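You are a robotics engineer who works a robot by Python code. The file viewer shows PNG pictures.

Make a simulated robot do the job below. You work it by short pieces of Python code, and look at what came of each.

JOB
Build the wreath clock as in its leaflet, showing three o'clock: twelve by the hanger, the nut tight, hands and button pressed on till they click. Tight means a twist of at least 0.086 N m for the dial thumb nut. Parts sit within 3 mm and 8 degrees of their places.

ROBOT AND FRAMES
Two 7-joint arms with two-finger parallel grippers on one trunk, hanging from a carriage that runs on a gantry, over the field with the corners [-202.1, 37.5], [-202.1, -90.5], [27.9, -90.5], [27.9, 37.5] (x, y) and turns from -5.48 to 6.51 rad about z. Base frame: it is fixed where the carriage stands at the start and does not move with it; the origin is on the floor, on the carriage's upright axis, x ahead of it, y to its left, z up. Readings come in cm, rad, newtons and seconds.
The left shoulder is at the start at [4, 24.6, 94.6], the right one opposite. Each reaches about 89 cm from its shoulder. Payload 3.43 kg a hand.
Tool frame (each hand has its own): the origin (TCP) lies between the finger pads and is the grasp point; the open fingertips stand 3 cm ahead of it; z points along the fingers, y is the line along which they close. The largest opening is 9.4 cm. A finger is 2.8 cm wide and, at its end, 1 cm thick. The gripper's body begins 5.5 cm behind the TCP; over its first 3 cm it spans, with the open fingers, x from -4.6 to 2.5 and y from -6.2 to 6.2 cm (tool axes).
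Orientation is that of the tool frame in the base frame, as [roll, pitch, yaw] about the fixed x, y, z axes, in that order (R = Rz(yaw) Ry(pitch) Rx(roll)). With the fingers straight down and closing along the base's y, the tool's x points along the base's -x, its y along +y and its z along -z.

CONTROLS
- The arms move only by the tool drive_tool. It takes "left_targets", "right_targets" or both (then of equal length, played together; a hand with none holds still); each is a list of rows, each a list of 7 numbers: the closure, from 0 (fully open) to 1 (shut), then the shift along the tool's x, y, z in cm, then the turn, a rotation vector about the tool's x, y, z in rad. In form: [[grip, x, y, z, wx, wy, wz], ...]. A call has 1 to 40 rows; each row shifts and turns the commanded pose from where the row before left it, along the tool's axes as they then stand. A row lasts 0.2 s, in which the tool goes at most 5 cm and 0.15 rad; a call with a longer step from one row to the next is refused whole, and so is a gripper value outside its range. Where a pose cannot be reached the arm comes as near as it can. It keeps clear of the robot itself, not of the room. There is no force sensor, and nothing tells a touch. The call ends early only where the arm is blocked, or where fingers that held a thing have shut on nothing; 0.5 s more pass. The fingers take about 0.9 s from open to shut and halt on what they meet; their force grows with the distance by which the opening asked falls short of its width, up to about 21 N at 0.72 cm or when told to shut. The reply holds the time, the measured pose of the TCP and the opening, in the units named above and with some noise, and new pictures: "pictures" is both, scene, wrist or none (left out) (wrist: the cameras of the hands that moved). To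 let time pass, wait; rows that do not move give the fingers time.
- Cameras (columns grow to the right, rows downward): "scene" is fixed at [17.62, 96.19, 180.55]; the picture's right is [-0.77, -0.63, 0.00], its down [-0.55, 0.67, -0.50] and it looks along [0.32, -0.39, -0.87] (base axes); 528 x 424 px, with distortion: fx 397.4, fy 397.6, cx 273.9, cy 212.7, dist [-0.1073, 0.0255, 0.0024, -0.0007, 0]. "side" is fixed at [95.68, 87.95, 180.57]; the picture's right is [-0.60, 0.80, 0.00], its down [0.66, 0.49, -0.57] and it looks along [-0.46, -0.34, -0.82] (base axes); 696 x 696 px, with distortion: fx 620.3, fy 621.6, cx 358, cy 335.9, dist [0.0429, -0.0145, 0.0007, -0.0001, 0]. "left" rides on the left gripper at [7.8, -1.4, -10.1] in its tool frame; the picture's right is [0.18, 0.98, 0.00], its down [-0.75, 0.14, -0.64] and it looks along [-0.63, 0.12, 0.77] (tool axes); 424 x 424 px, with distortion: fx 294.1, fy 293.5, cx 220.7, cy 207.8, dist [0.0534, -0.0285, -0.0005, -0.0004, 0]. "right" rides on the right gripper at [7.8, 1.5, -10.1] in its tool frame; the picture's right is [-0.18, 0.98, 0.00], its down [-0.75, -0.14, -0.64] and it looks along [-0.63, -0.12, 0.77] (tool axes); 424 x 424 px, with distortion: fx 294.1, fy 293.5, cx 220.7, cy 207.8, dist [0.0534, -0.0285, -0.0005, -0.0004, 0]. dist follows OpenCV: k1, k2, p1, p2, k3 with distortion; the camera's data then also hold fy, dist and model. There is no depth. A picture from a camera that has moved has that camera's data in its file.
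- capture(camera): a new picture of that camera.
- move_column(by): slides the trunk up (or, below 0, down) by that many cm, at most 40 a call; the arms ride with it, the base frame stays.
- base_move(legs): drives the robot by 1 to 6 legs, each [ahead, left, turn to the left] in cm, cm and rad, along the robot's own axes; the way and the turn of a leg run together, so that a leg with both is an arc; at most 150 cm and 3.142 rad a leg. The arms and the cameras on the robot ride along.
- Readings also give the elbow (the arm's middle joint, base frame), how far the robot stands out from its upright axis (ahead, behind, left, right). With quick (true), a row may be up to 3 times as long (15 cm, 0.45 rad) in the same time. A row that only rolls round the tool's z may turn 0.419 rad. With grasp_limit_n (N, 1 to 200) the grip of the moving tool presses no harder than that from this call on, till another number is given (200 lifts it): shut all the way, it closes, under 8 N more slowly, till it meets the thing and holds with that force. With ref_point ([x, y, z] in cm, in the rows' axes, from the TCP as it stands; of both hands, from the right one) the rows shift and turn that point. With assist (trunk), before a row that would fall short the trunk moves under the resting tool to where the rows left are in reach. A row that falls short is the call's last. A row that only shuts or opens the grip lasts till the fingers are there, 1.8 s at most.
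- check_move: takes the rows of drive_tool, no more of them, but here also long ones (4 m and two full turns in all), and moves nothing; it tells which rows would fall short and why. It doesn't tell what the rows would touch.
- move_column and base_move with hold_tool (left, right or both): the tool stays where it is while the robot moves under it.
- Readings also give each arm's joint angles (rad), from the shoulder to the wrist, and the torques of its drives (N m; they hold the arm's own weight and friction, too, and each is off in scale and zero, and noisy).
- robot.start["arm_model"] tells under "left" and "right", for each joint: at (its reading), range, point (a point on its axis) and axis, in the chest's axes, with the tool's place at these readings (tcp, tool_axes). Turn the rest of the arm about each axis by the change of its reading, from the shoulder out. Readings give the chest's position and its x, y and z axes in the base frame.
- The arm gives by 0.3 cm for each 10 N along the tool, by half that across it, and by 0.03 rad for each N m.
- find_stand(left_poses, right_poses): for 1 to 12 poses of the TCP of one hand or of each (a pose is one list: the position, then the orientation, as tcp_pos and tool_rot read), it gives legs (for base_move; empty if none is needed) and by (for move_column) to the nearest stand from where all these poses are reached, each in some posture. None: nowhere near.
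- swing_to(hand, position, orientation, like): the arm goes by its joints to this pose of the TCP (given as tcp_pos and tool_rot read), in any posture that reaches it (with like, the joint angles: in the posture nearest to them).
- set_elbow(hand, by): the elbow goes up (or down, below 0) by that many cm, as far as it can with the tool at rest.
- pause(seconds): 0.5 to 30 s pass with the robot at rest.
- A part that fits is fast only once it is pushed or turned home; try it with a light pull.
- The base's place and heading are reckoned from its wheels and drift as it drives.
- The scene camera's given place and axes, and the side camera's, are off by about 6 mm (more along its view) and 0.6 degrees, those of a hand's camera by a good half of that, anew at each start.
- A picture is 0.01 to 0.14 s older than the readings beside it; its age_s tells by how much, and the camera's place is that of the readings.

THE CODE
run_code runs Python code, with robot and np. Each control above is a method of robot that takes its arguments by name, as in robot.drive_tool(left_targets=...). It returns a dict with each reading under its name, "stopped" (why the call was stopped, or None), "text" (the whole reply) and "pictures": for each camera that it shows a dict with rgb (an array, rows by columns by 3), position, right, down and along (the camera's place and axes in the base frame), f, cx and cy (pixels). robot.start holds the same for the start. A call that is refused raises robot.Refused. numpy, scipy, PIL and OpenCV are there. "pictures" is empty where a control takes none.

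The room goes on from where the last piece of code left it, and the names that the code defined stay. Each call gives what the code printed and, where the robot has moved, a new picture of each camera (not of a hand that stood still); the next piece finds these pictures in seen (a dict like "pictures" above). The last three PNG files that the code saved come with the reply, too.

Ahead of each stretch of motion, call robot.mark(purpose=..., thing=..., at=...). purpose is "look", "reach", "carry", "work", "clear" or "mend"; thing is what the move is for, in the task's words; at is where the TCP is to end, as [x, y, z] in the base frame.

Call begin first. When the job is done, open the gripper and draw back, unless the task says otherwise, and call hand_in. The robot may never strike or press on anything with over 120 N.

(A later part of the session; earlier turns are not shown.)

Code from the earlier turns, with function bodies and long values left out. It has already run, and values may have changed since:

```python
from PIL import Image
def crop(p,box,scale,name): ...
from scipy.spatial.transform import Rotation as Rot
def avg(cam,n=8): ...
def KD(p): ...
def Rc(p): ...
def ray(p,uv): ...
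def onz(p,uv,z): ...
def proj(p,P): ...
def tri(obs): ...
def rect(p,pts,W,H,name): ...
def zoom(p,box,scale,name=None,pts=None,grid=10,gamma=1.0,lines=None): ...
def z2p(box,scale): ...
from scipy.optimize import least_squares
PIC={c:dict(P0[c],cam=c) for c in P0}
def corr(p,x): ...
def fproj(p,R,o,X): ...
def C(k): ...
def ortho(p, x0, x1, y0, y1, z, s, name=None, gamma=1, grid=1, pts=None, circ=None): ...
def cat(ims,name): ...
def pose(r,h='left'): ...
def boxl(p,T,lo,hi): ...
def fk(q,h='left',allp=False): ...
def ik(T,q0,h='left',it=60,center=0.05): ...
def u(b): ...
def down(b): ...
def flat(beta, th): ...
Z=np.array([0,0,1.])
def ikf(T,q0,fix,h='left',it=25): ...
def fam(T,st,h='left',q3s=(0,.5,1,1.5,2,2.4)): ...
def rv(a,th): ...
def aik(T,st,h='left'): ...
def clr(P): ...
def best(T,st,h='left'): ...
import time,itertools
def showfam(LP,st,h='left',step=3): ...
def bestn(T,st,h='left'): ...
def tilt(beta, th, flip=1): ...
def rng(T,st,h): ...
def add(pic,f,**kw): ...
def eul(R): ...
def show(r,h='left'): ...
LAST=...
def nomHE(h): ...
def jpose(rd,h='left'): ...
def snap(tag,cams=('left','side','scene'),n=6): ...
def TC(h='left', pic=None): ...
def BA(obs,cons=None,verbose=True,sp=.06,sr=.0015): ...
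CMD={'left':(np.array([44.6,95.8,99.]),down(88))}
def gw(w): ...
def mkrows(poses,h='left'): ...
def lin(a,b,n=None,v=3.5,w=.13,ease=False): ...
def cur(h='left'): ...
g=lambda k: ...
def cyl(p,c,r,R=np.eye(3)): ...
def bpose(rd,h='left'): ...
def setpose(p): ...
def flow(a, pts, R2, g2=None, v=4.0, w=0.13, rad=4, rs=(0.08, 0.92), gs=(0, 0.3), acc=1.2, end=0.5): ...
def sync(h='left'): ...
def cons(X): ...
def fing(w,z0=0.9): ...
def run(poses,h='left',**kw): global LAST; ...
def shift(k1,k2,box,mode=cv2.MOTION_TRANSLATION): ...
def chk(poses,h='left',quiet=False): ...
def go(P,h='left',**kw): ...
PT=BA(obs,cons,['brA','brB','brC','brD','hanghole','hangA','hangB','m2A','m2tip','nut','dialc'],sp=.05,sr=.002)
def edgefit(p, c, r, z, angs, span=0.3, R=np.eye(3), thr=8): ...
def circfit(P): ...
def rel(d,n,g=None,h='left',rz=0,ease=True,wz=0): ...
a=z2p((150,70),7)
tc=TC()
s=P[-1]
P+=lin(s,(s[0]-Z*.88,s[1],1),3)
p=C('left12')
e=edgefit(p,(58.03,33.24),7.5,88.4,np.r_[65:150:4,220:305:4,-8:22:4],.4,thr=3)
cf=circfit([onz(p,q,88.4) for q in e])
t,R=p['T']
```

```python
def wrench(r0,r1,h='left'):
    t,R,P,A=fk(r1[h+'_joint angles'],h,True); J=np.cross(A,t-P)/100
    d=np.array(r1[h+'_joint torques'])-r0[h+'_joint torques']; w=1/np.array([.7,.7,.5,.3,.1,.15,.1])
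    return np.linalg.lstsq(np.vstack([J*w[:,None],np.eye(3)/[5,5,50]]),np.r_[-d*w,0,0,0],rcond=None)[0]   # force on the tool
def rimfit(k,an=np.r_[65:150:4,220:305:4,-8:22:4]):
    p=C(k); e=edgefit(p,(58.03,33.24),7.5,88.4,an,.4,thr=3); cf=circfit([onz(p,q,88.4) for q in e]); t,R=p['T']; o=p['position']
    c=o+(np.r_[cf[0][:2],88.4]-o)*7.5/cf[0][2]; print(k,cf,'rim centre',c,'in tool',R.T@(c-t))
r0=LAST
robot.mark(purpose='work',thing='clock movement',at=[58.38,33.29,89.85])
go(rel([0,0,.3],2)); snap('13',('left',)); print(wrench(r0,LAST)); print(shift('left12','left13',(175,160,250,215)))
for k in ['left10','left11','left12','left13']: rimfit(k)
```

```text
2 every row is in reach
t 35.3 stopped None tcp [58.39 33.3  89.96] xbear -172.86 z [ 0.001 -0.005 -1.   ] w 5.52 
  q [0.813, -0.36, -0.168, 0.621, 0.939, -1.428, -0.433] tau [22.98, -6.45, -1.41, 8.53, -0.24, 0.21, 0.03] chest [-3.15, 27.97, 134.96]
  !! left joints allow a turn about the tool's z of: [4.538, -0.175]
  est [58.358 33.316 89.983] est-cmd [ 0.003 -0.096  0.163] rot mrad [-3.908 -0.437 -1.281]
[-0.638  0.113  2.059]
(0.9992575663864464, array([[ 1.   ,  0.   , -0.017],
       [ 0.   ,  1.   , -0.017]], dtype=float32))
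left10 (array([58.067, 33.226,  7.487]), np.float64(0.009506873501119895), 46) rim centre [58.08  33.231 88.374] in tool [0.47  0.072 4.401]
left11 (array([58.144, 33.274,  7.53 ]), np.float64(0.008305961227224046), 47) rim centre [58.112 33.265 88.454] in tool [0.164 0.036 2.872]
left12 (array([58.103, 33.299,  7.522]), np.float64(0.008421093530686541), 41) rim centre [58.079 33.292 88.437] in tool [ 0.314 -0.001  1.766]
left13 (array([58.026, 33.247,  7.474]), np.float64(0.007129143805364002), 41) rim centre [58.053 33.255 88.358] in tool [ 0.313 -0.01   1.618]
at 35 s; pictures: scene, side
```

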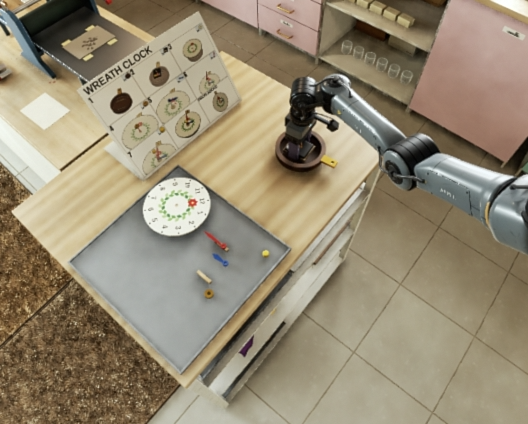

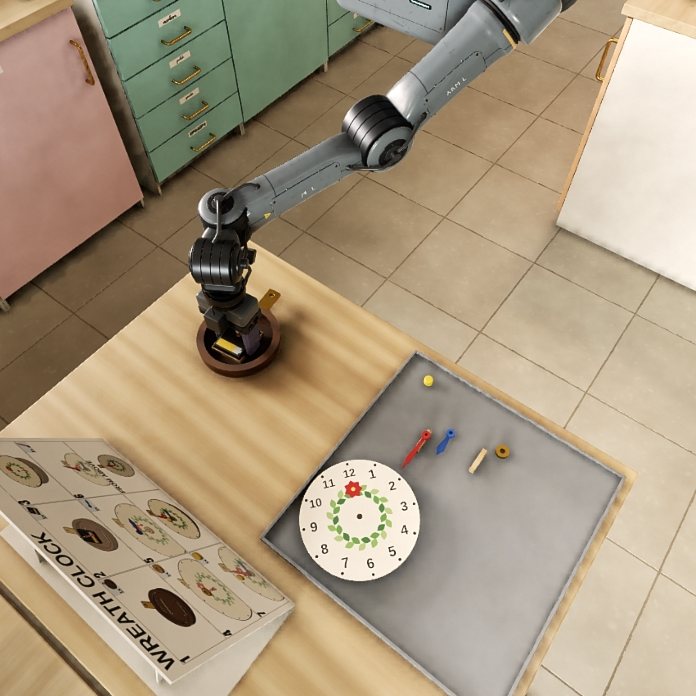

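```python
CC=np.array([58.07,33.26,0]); DC=np.r_[PT['dialc'][:2],0]; ZT=86.33
def gpts(w):
    out=[]
    def bx(lo,hi,n=4): out.append(np.array(list(itertools.product(*[np.linspace(a,b,n) for a,b in zip(lo,hi)]))))
    for s in(-1,1):
        bx((-1.4,s*w/2,.9),(1.4,s*(w/2+1),3)); bx((-1.4,s*w/2,-5.5),(1.4,s*(w/2+1.5),.9),5)
    bx((-2.5,-4.5,-11.5),(2.5,4.5,-5.5),6); bx((-4.6,-1.7,-11),(-2.3,1.7,-7)); bx((6,-3.2,-13),(10,.5,-8.8)); bx((-4.2,-4.2,-23),(4.2,4.2,-12),6)
    return np.vstack(out)
def dcyl(P,c,r,z0,z1): return np.hypot(np.maximum(0,np.linalg.norm(P[:,:2]-np.array(c)[:2],axis=1)-r),np.maximum(0,np.maximum(z0-P[:,2],P[:,2]-z1)))
def dbox(P,lo,hi): return np.linalg.norm(np.maximum(0,np.maximum(np.array(lo)-P,P-hi)),axis=1)
OB={'table':lambda P:dbox(P,(38,13,0),(109,101.5,86.05)),'tray':lambda P:dbox(P,(40.3,60,0),(82.3,100,ZT)),'rim':lambda P:np.minimum(dbox(P,(40.3,59.9,0),(82.3,60.6,86.8)),dbox(P,(40.3,60,0),(41,100,86.8))),
'case':lambda P:dcyl(P,CC,7.5,0,88.4),'shaft':lambda P:dcyl(P,CC,.4,0,91.6),'hanger':lambda P:dbox(P,(46.2,30.6,88),(51,33.6,88.45)),'dial':lambda P:dcyl(P,DC,9,88.38,88.82),
'button':lambda P:dcyl(P,PT['button'],.9,0,87.35),'red':lambda P:dbox(P,(52,70.2,0),(61.2,71.7,88.1)),'blue':lambda P:dbox(P,(50,73.1,0),(55.4,74.6,87.1)),'bar':lambda P:dbox(P,(50,79.5,0),(54.5,80.4,87.4)),'nut':lambda P:dcyl(P,PT['nut'],1.2,0,87.05),'leaflet':lambda P:dbox(P,(85,25,0),(110,72,115))}
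def clear(P,skip=0):
    best={}
    Q=[]
    for a,b in zip(P[:-1],P[1:]): Q+=lin(a,b,3)
    for i,(t,R,g) in enumerate(Q):
        if i/3<skip: continue
        X=gpts(9.43*(1-g))@R.T+t
        for k,f in OB.items():
            d=f(X).min()
            if d<best.get(k,(3,))[0]: best[k]=(round(float(d),2),round(i/3+1.3,1))
    print(best)
def dpose(c,beta,th,r=10.0):   # tool pose with the dial's mid-plane centre at c
    R=flat(beta,th); return np.array(c)-R[:,2]*r,R
TG=dpose(DC+Z*89.08,200,8); print(TG)
pre=TG[0]+u(200)*3.5+Z*.3
s=cur(); P1=[(s[0]+Z*.1,s[1],gw(7)),(s[0]+Z*.1,s[1],gw(7))]
P1+=lin(P1[-1],(s[0]+Z*2.4,s[1],gw(7)),2)
P2=flow(P1[-1],[s[0]+Z*8,[58.5,62,96.5],pre],TG[1],gw(4.45),v=3.5,w=.145,rs=(.03,.88),gs=(.4,.8),acc=.8,rad=4); print(len(P2))
clear(P1+P2,skip=3); chk(P1+P2)
```

```text
(array([62.134, 67.02 , 90.472]), array([[ 0.342, -0.131,  0.931],
       [-0.94 , -0.048,  0.339],
       [-0.   , -0.99 , -0.139]]))
20
{'case': (1.02, 4.3), 'shaft': (2.98, 6.3), 'rim': (0.59, 24.0), 'dial': (1.77, 24.0), 'table': (0.91, 24.0), 'tray': (0.63, 24.0), 'button': (0.97, 24.0), 'red': (2.15, 24.0)}
24 every row is in reach
at 35 s; pictures: scene, side
```

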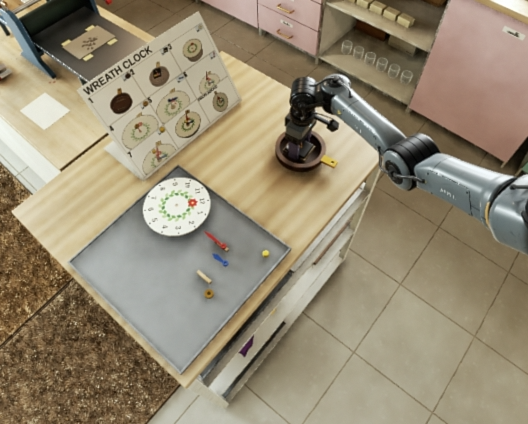

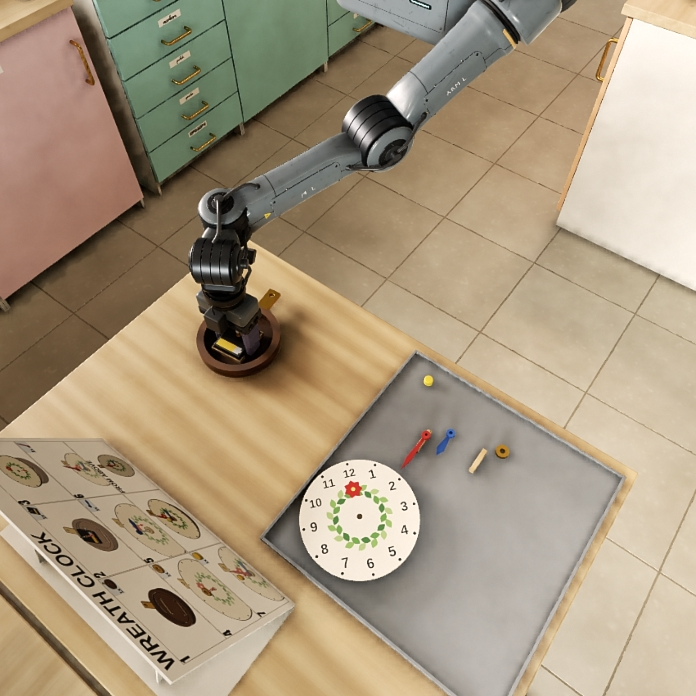

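```python
s=cur(); P1=[(s[0],s[1],gw(6.8))]; P1+=lin(P1[-1],(s[0]+Z*2.4,s[1],gw(6.8)),2)
robot.mark(purpose='clear',thing='clock movement',at=P1[-1][0].tolist())
go(P1); snap('14',('left',))
pre=TG[0]+u(200)*3.8+Z*2.5
P2=flow(cur(),[s[0]+Z*8,[58.5,62,97.5],pre],TG[1],gw(4.45),v=3.5,w=.135,rs=(.03,.92),gs=(.4,.8),acc=.8,rad=4); clear([cur()]+P2)
robot.mark(purpose='reach',thing='dial',at=TG[0].tolist())
go(P2); snap('15',('left','side','scene','right'))
cat([zoom(PIC['side15'],(190,280,295,385),8,gamma=.7),zoom(PIC['scene15'],(270,115,345,185),12,gamma=.7)],'a.png')
zoom(PIC['left14'],(100,50,340,270),4.5,'b.png',gamma=.7)
Image.fromarray(np.rot90(PIC['left15']['rgb'],-1)).resize((1060,1060),Image.BICUBIC).save('c.png')
```

```text
3 every row is in reach
t 36.8 stopped None tcp [58.44 33.37 92.28] xbear -172.92 z [ 0.001 -0.002 -1.   ] w 6.81 
  q [0.794, -0.325, -0.276, 0.716, 0.962, -1.548, -0.417] tau [23.74, -6.15, -0.77, 9.16, -0.2, 0.01, -0.06] chest [-2.95, 27.91, 135.1]
  !! left joints allow a turn about the tool's z of: [4.712, -0.524]
  est [58.376 33.355 92.258] est-cmd [ 0.022 -0.057  0.038] rot mrad [-2.67  -1.274 -2.029]
{'case': (1.01, 1.3), 'shaft': (2.89, 2.0), 'dial': (2.26, 22.0), 'rim': (2.58, 22.0), 'red': (2.62, 22.0), 'tray': (2.83, 22.0)}
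21 every row is in reach
t 42.7 stopped None tcp [58.67 65.67 92.76] xbear -70.02 z [ 0.931  0.338 -0.141] w 4.44 
  q [0.08, -0.129, 0.309, 1.449, 0.065, -0.047, 1.429] tau [13.55, 1.23, -1.76, 10.86, -0.45, 1.01, -0.05] chest [-3.03, 27.93, 134.99]
  !! left joints allow a turn about the tool's z of: [6.283, -0.349]
  est [58.618 65.748 92.785] est-cmd [ 0.054  0.027 -0.186] rot mrad [-2.398  0.043 -0.46 ]
at 43 s; pictures: scene, left, side, a.png, b.png, c.png
```

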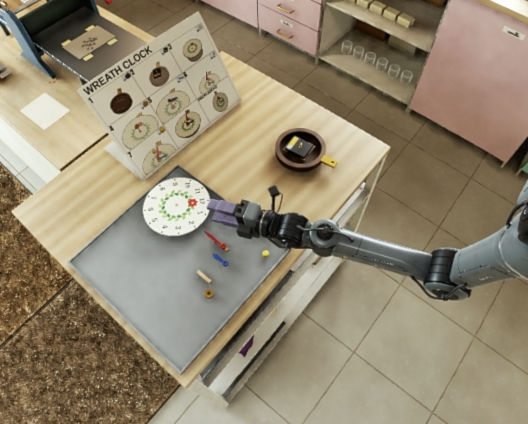

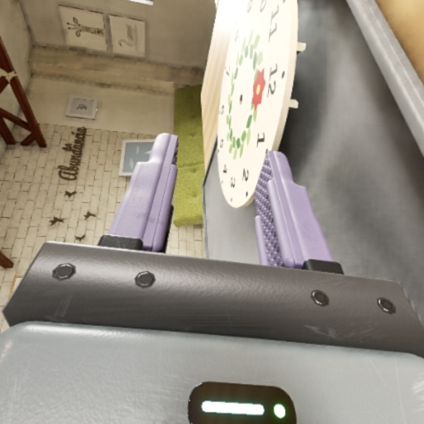

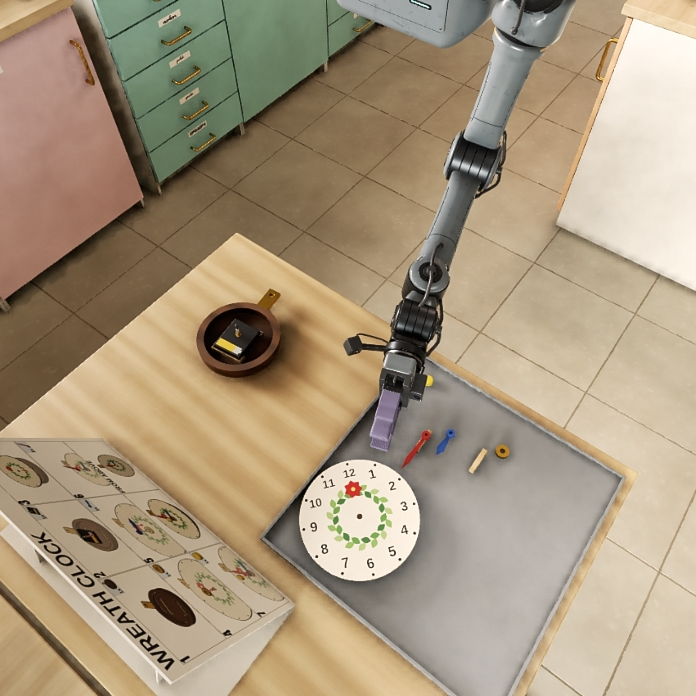

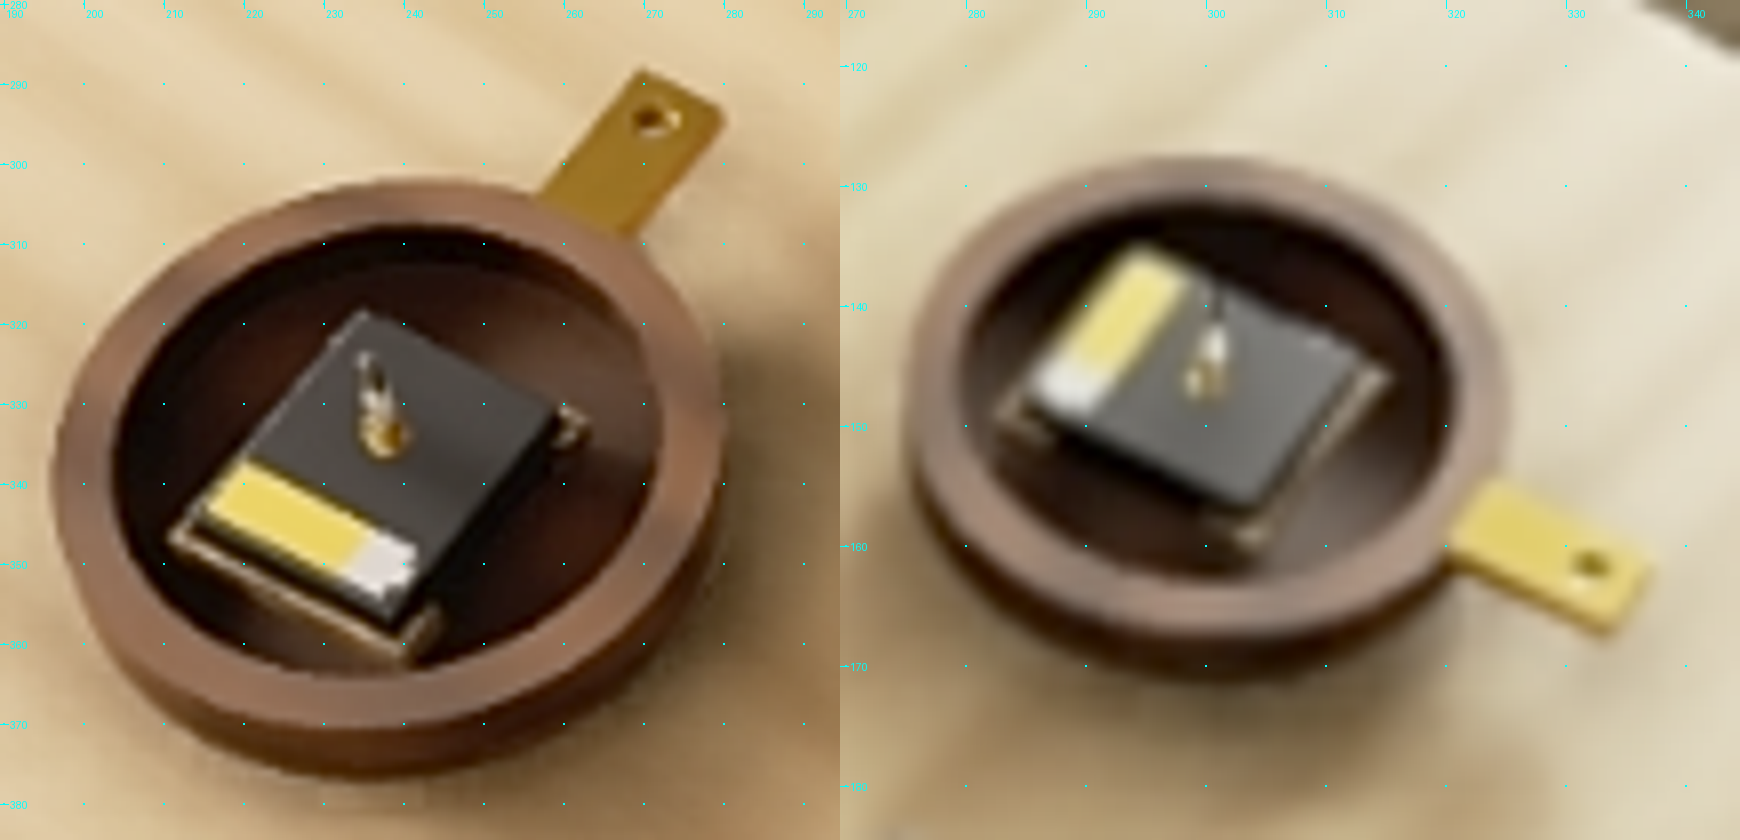

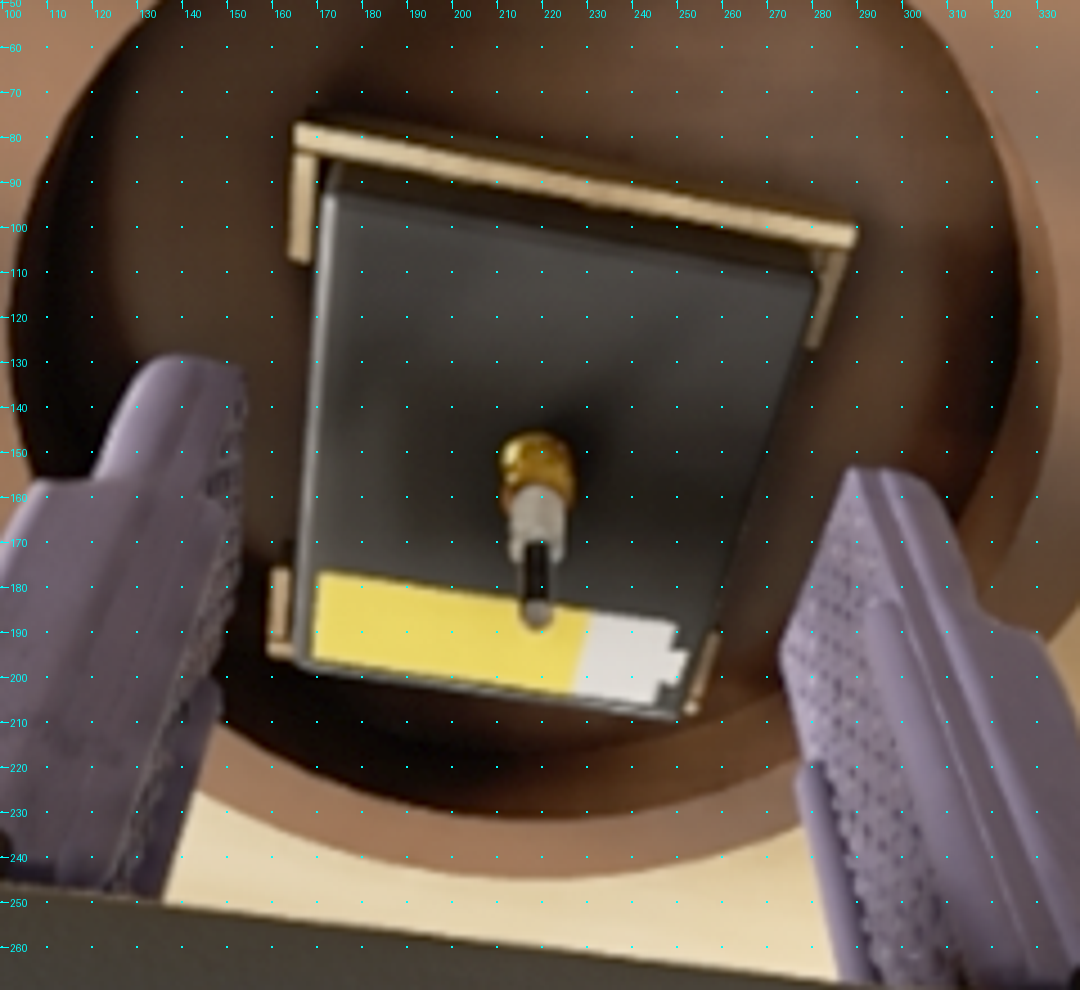

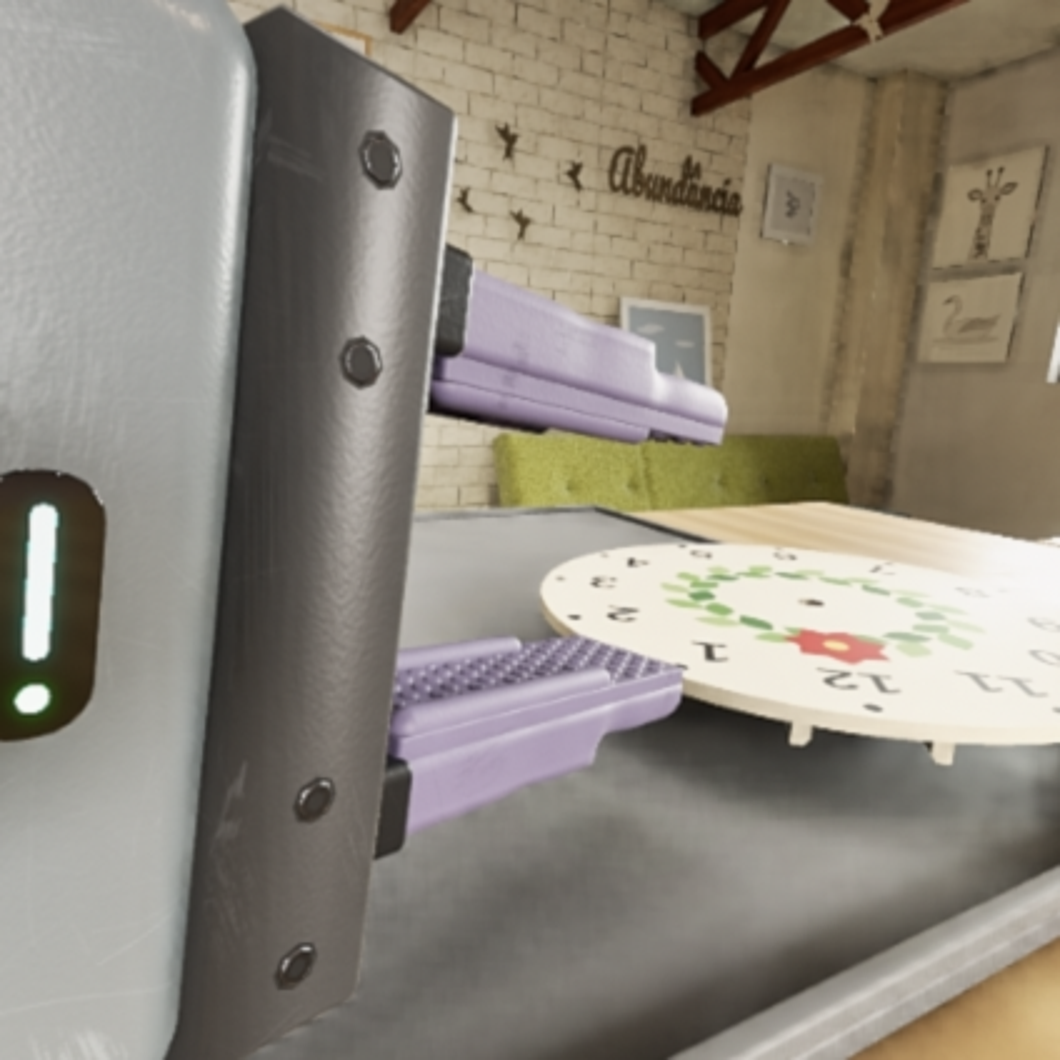

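```python
p=C('left15'); dn=['dialc','flower']+['d%d'%i for i in range(1,13)]
cat([zoom(p,(210,0,320,115),8,pts=proj(p,[PT[k] for k in dn]),gamma=1.3),zoom(p,(205,100,315,215),8,pts=proj(p,[PT[k] for k in dn]),gamma=1.3,lines=[cyl(p,DC+Z*z,9) for z in (88.82,88.42)])],'a.png')
def blob(p,uv,rad=3,dark=True,it=3):
    g=p['rgb'].astype(float).mean(2); uv=np.array(uv,float)
    for _ in range(it):
        x0,y0=int(round(uv[0])),int(round(uv[1])); n=int(rad+1); X,Y=np.meshgrid(np.arange(x0-n,x0+n+1),np.arange(y0-n,y0+n+1)); w=g[Y,X]; m=np.hypot(X-uv[0],Y-uv[1])<=rad
        if dark: w=-w
        bg=np.percentile(w[m],25); w=np.clip(w-bg-.25*(w[m].max()-bg),0,None)*m; uv=np.array([(w*X).sum(),(w*Y).sum()])/w.sum()
    return uv
for k in ['dialc','d12','d2','d3','d4']: print(k,proj(p,PT[k])[0],blob(p,proj(p,PT[k])[0],3.5))
zoom(PIC['side15'],(330,240,470,460),5,'b.png',gamma=.6,lines=boxl(C('side15'),PIC['left15']['T'],(-4.2,-4.2,-23),(4.2,4.2,-12))+boxl(C('side15'),PIC['left15']['T'],(-2.5,-4.5,-11.5),(2.5,4.5,-5.5))+boxl(C('side15'),PIC['left15']['T'],(-1.4,-3.2,.9),(1.4,-2.2,3)))
```

```text
dialc [243.009  97.546] [240.678  97.857]
d12 [287.261  72.012] [282.794  73.806]
d2 [249.093 193.241] [246.402 193.623]
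d3 [233.148 199.165] [230.945 199.347]
d4 [223.534 181.384] [218.425 182.485]
at 43 s; pictures: a.png, b.png
```

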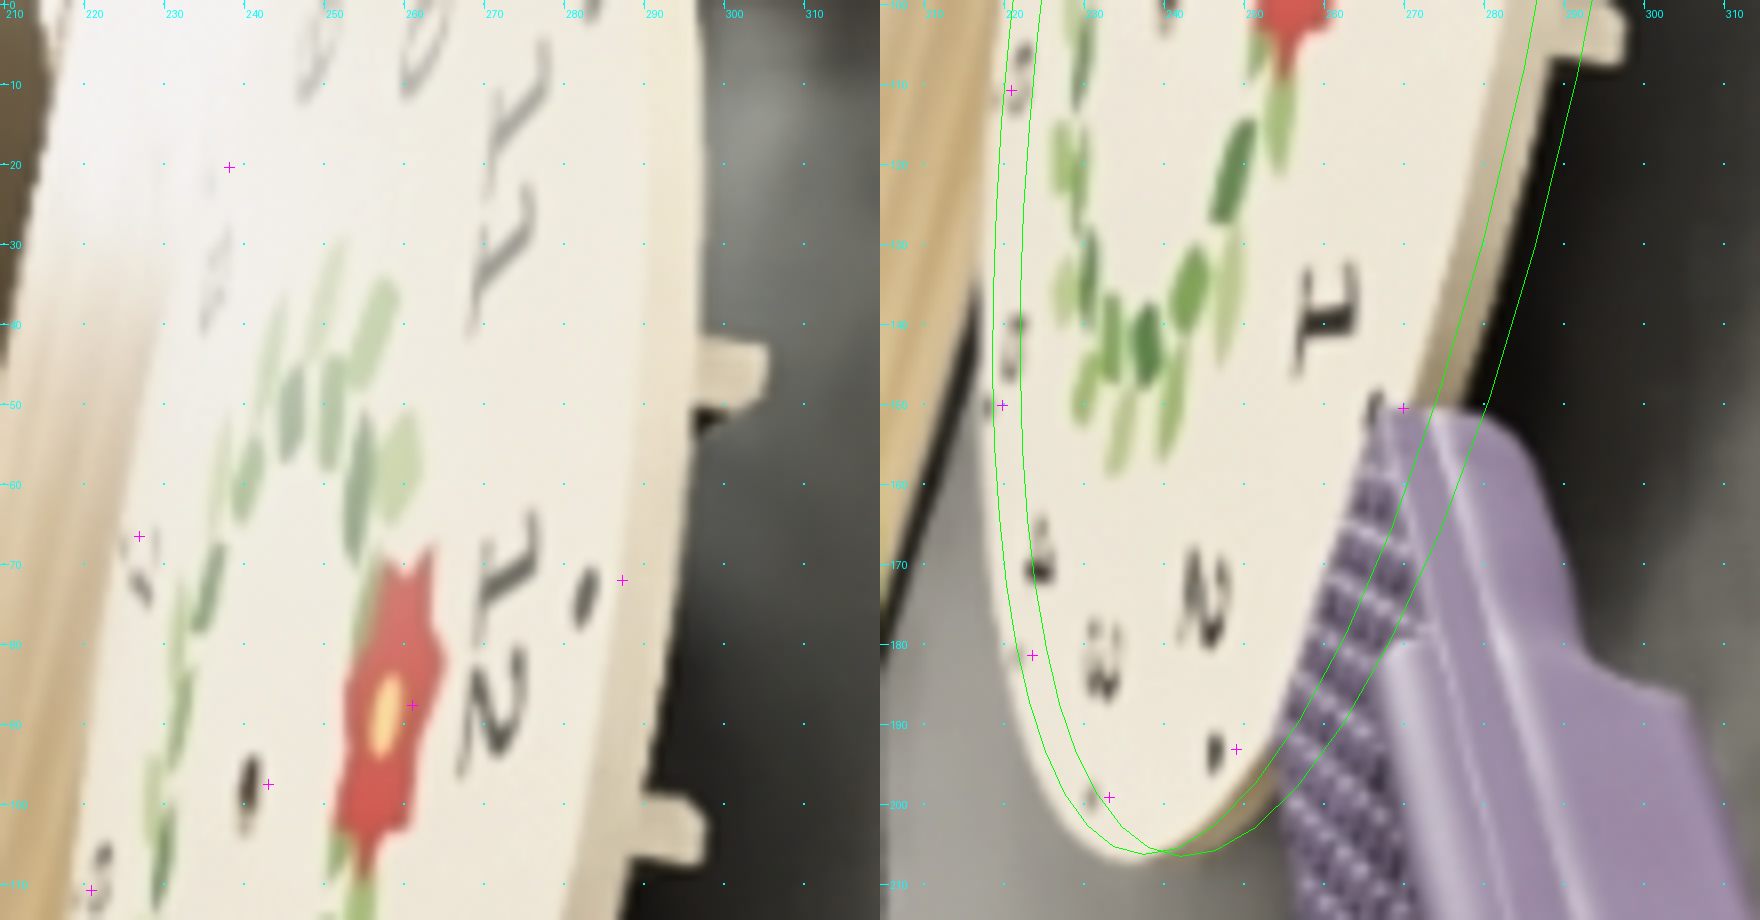

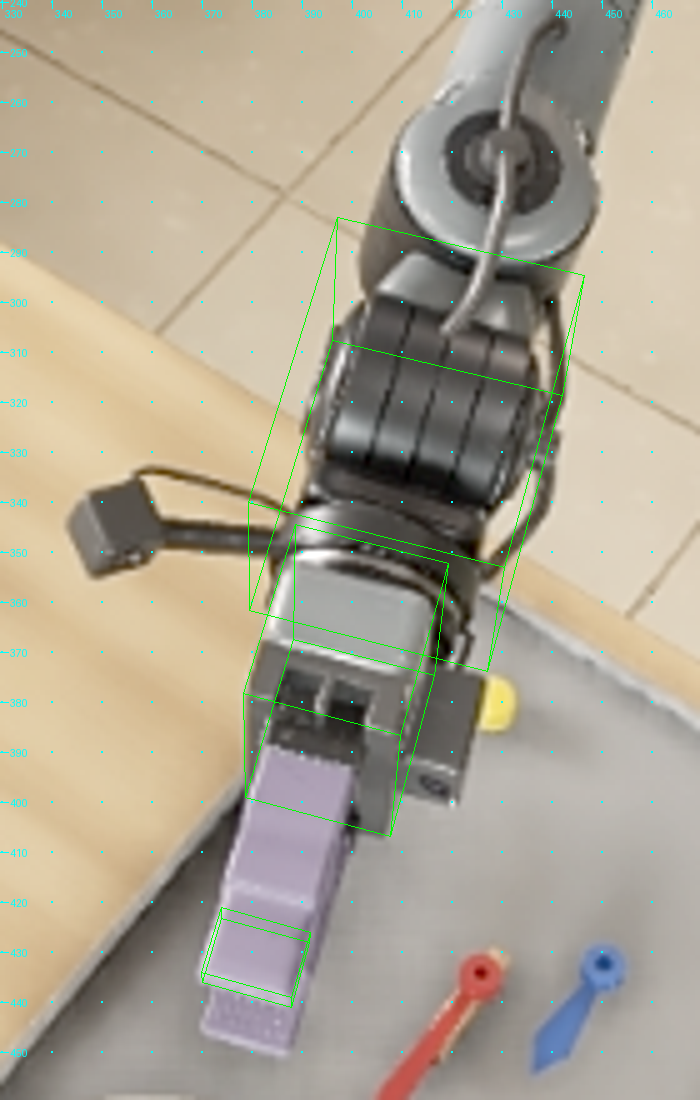

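```python
def pnp(k,pairs,sp=.3,sr=.004):
    p=PIC[k]; t,R=p['T']; tc=TC(); X=np.array([a for a,_ in pairs]); U=np.array([b for _,b in pairs])
    def T(x): return t+x[:3],Rot.from_rotvec(x[3:]).as_matrix()@R
    def f(x):
        tt,RR=T(x); return np.r_[(fproj(tc,Rc(tc),tc['position'],(X-tt)@RR)-U).ravel()/.5,x[:3]/sp,x[3:]/sr]
    s=least_squares(f,np.zeros(6),loss='soft_l1'); print(k,'offset',s.x[:3],'mrad',s.x[3:]*1000,'res',np.round(s.fun[:-6]*.5,1)); return T(s.x)
def camat(k,T):
    tc=TC('left',k); q=dict(tc); q['position']=T[0]+T[1]@tc['position']; q['right'],q['down'],q['along']=(T[1]@Rc(tc)).T; return q
a=z2p((210,0),8); b=lambda x,y:z2p((205,100),8)(x-880,y)
o15={'dialc':a(248,797),'d12':a(585,598),'flower':a(386,717),'d2':b(1215,753),'d3':b(1092,799),'d4':b(1016,657),'d5':b(988,408),'d1':b(1375,412)}
T15=pnp('left15',[(PT[k],v) for k,v in o15.items()]); q=camat('left15',T15)
print('true-cmd',T15[0]-CMD['left'][0])
# lugs: on a cylinder about the dial
for uv in [a(768,347),a(765,388),a(700,407),a(645,792),a(708,825),a(703,865)]:
    o,d=ray(q,uv); s=np.linspace(5,25,4001); X=o+s[:,None]*d; rr=np.linalg.norm(X[:,:2]-DC[:2],axis=1); i=np.argmax(rr<8.9); v=X[i]-DC
    print(X[i],np.degrees(np.arctan2(v[1],v[0]))%360,v@u(229.7+90))
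for k in range(1,13): v=PT['d%d'%k]-DC; print(k,round((np.degrees(np.arctan2(v[1],v[0]))+30*k)%360,2),round(np.linalg.norm(v[:2]),2),end='; ')
zoom(q,(200,0,424,290),4,'a.png',lines=[cyl(q,DC+Z*z,9) for z in (88.82,88.42)]+[proj(q,[[x,y,z] for x in np.linspace(56,70,20)]) for y,z in [(60.0,86.7),(60.5,86.7)]])
```

```text
left15 offset [-0.134 -0.253 -0.119] mrad [ 0.11   0.985 -0.807] res [-0.1 -0.4  0.2 -0.1  0.1  0.1 -0.1 -0.2 -0.1 -0.1  0.1  0.1  0.   0.2
 -0.1  0.3]
true-cmd [-0.066 -0.196 -0.283]
[67.054 62.667 87.849] 240.46097842247033 1.6610451031391036
[66.817 62.804 87.853] 238.69853932066093 1.3917365785708362
[66.651 62.909 88.318] 237.4354052301938 1.197512010704878
[64.779 64.508 88.346] 221.53130728711864 -1.264236227392935
[64.674 64.626 87.829] 220.5141857601222 -1.4206223399826035
[64.507 64.83  87.803] 218.81252171607431 -1.6805889634305027
1 229.83 8.48; 2 229.89 8.5; 3 230.14 8.51; 4 230.22 8.51; 5 230.45 8.45; 6 230.31 8.44; 7 230.23 8.42; 8 229.97 8.41; 9 229.82 8.42; 10 229.61 8.43; 11 229.53 8.46; 12 229.78 8.48;
at 43 s; pictures: a.png
```

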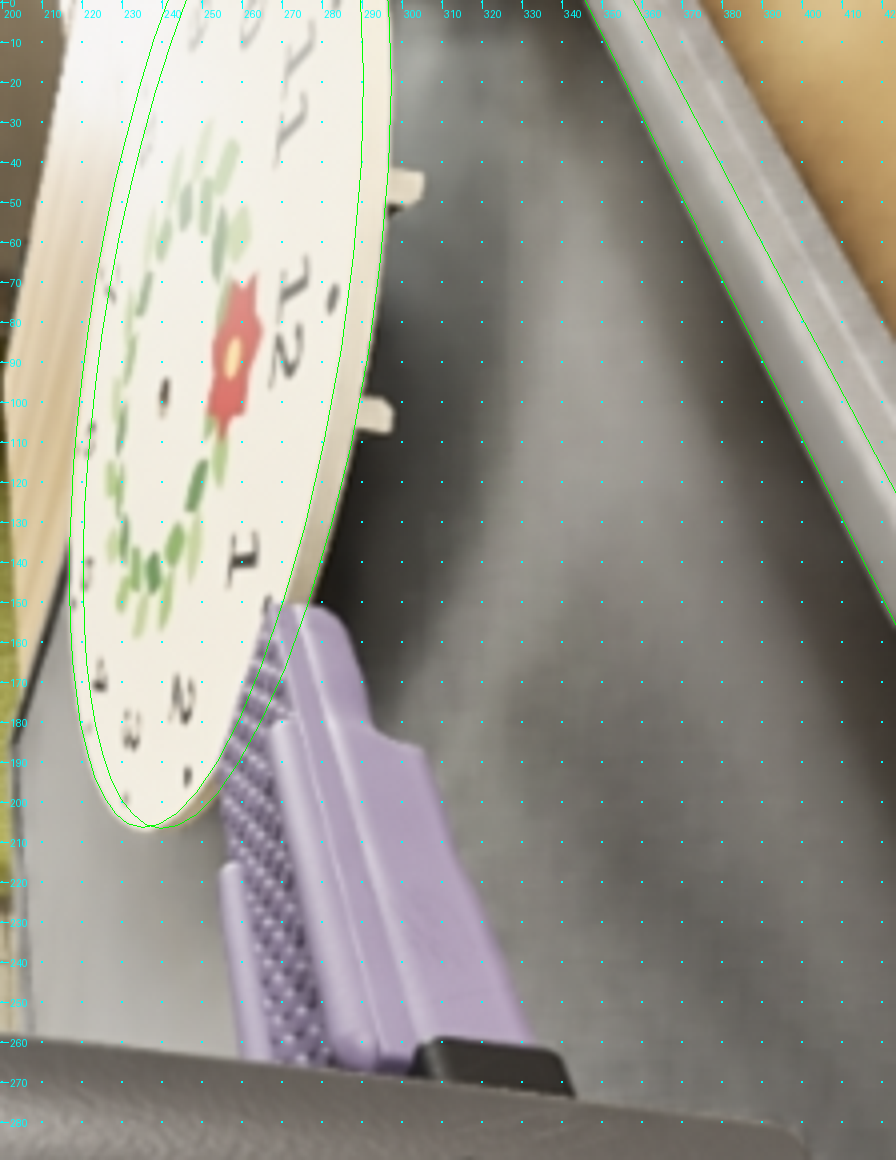

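```python
off=CMD['left'][0]-T15[0]
g=TG[0]+off+Z*.03
P=flow(cur(),[g+u(200)*3.1+Z*.1,g],TG[1],v=1.0,rad=1.1,acc=.3,end=.4); clear([(p[0]-off,p[1],p[2]) for p in [cur()]+P])
robot.mark(purpose='reach',thing='dial',at=g.tolist())
r0=LAST; go(P); snap('16',('left','side')); print(wrench(r0,LAST))
q=camat('left16',(PIC['left16']['T'][0]+T15[0]-PIC['left15']['T'][0],PIC['left16']['T'][1]))
zoom(q,(130,0,424,290),4,'a.png',lines=[cyl(q,DC+Z*z,9) for z in (88.82,88.42)])
```

```text
{'table': (0.64, 8.0), 'tray': (0.36, 8.0), 'rim': (0.59, 5.0), 'dial': (0.29, 7.0), 'button': (1.02, 5.3), 'red': (1.91, 7.6)}
7 every row is in reach
t 44.4 stopped None tcp [62.32 67.14 90.58] xbear -70.02 z [ 0.931  0.338 -0.141] w 4.44 
  q [0.208, -0.079, 0.328, 1.227, 0.056, 0.037, 1.44] tau [15.52, 2.39, -1.36, 10.45, -0.48, 1.01, 0.0] chest [-3.03, 27.93, 134.99]
  !! left joints allow a turn about the tool's z of: [6.283, -0.698]
  est [62.277 67.153 90.609] est-cmd [ 0.076 -0.063 -0.175] rot mrad [-2.499  0.262 -1.089]
[-5.806 -2.     1.588]
at 44 s; pictures: scene, left, side, a.png
```

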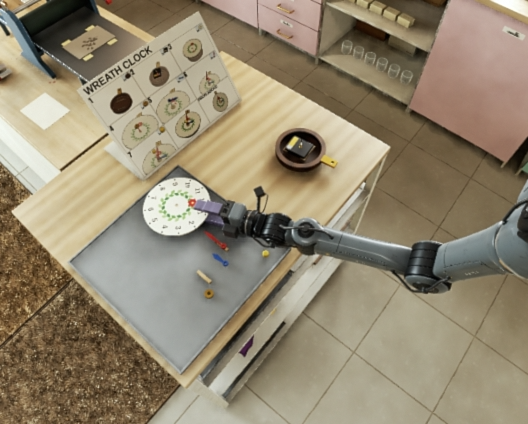

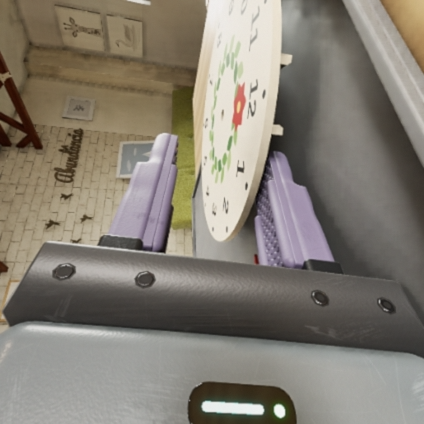

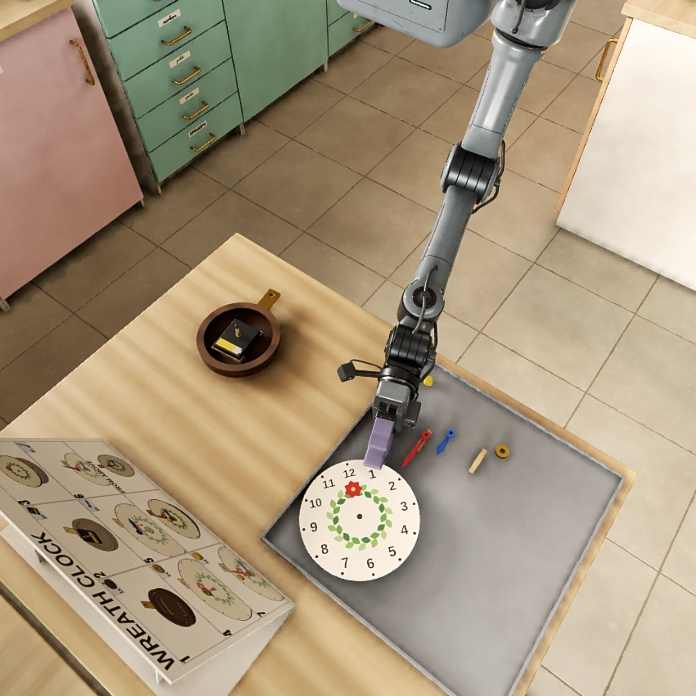

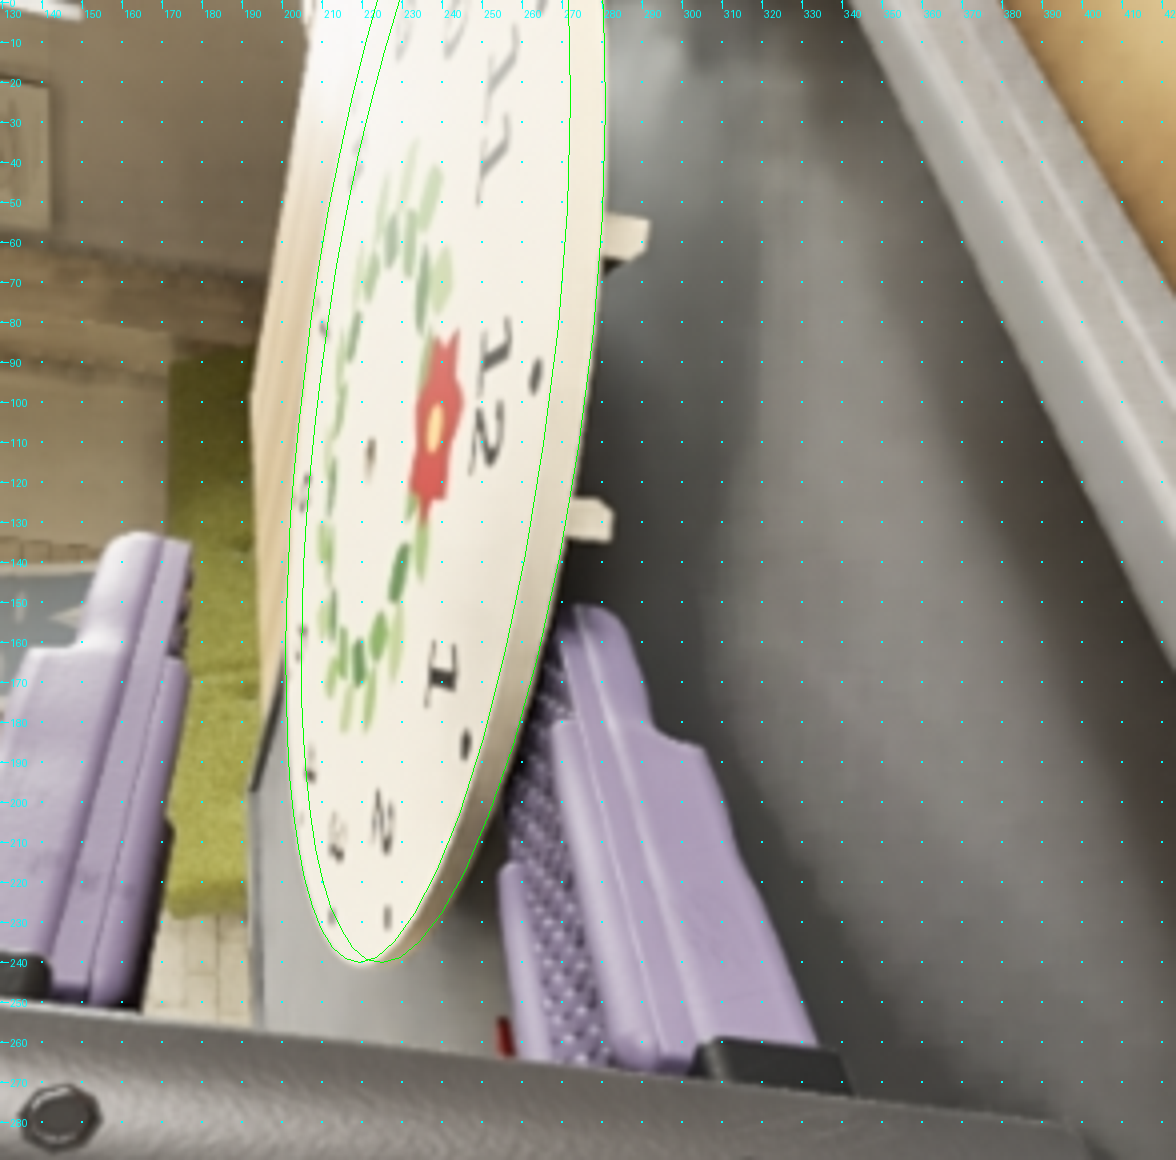

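```python
s=cur(); robot.mark(purpose='reach',thing='dial',at=s[0].tolist())
P=lin(s,(s[0]+Z*.15,s[1],1.0),9)+[(s[0]+Z*.15,s[1],1.0)]
go(P); snap('17')
zoom(PIC['left17'],(130,0,424,290),4,'a.png')
zoom(PIC['side17'],(285,425,435,595),6,'b.png')
```

```text
10 every row is in reach
t 48.3 stopped None tcp [62.4  67.05 90.78] xbear -70.07 z [ 0.93   0.337 -0.143] w 0.36 
  q [0.209, -0.08, 0.328, 1.234, 0.058, 0.026, 1.438] tau [16.42, 2.06, -1.41, 11.53, -0.45, 1.2, -0.04] chest [-3.04, 27.92, 134.99]
  !! left joints allow a turn about the tool's z of: [6.283, -0.698]
  est [62.353 67.113 90.813] est-cmd [ 0.153 -0.104 -0.122] rot mrad [-1.348  3.417 -1.384]
at 48 s; pictures: scene, left, side, a.png, b.png
```

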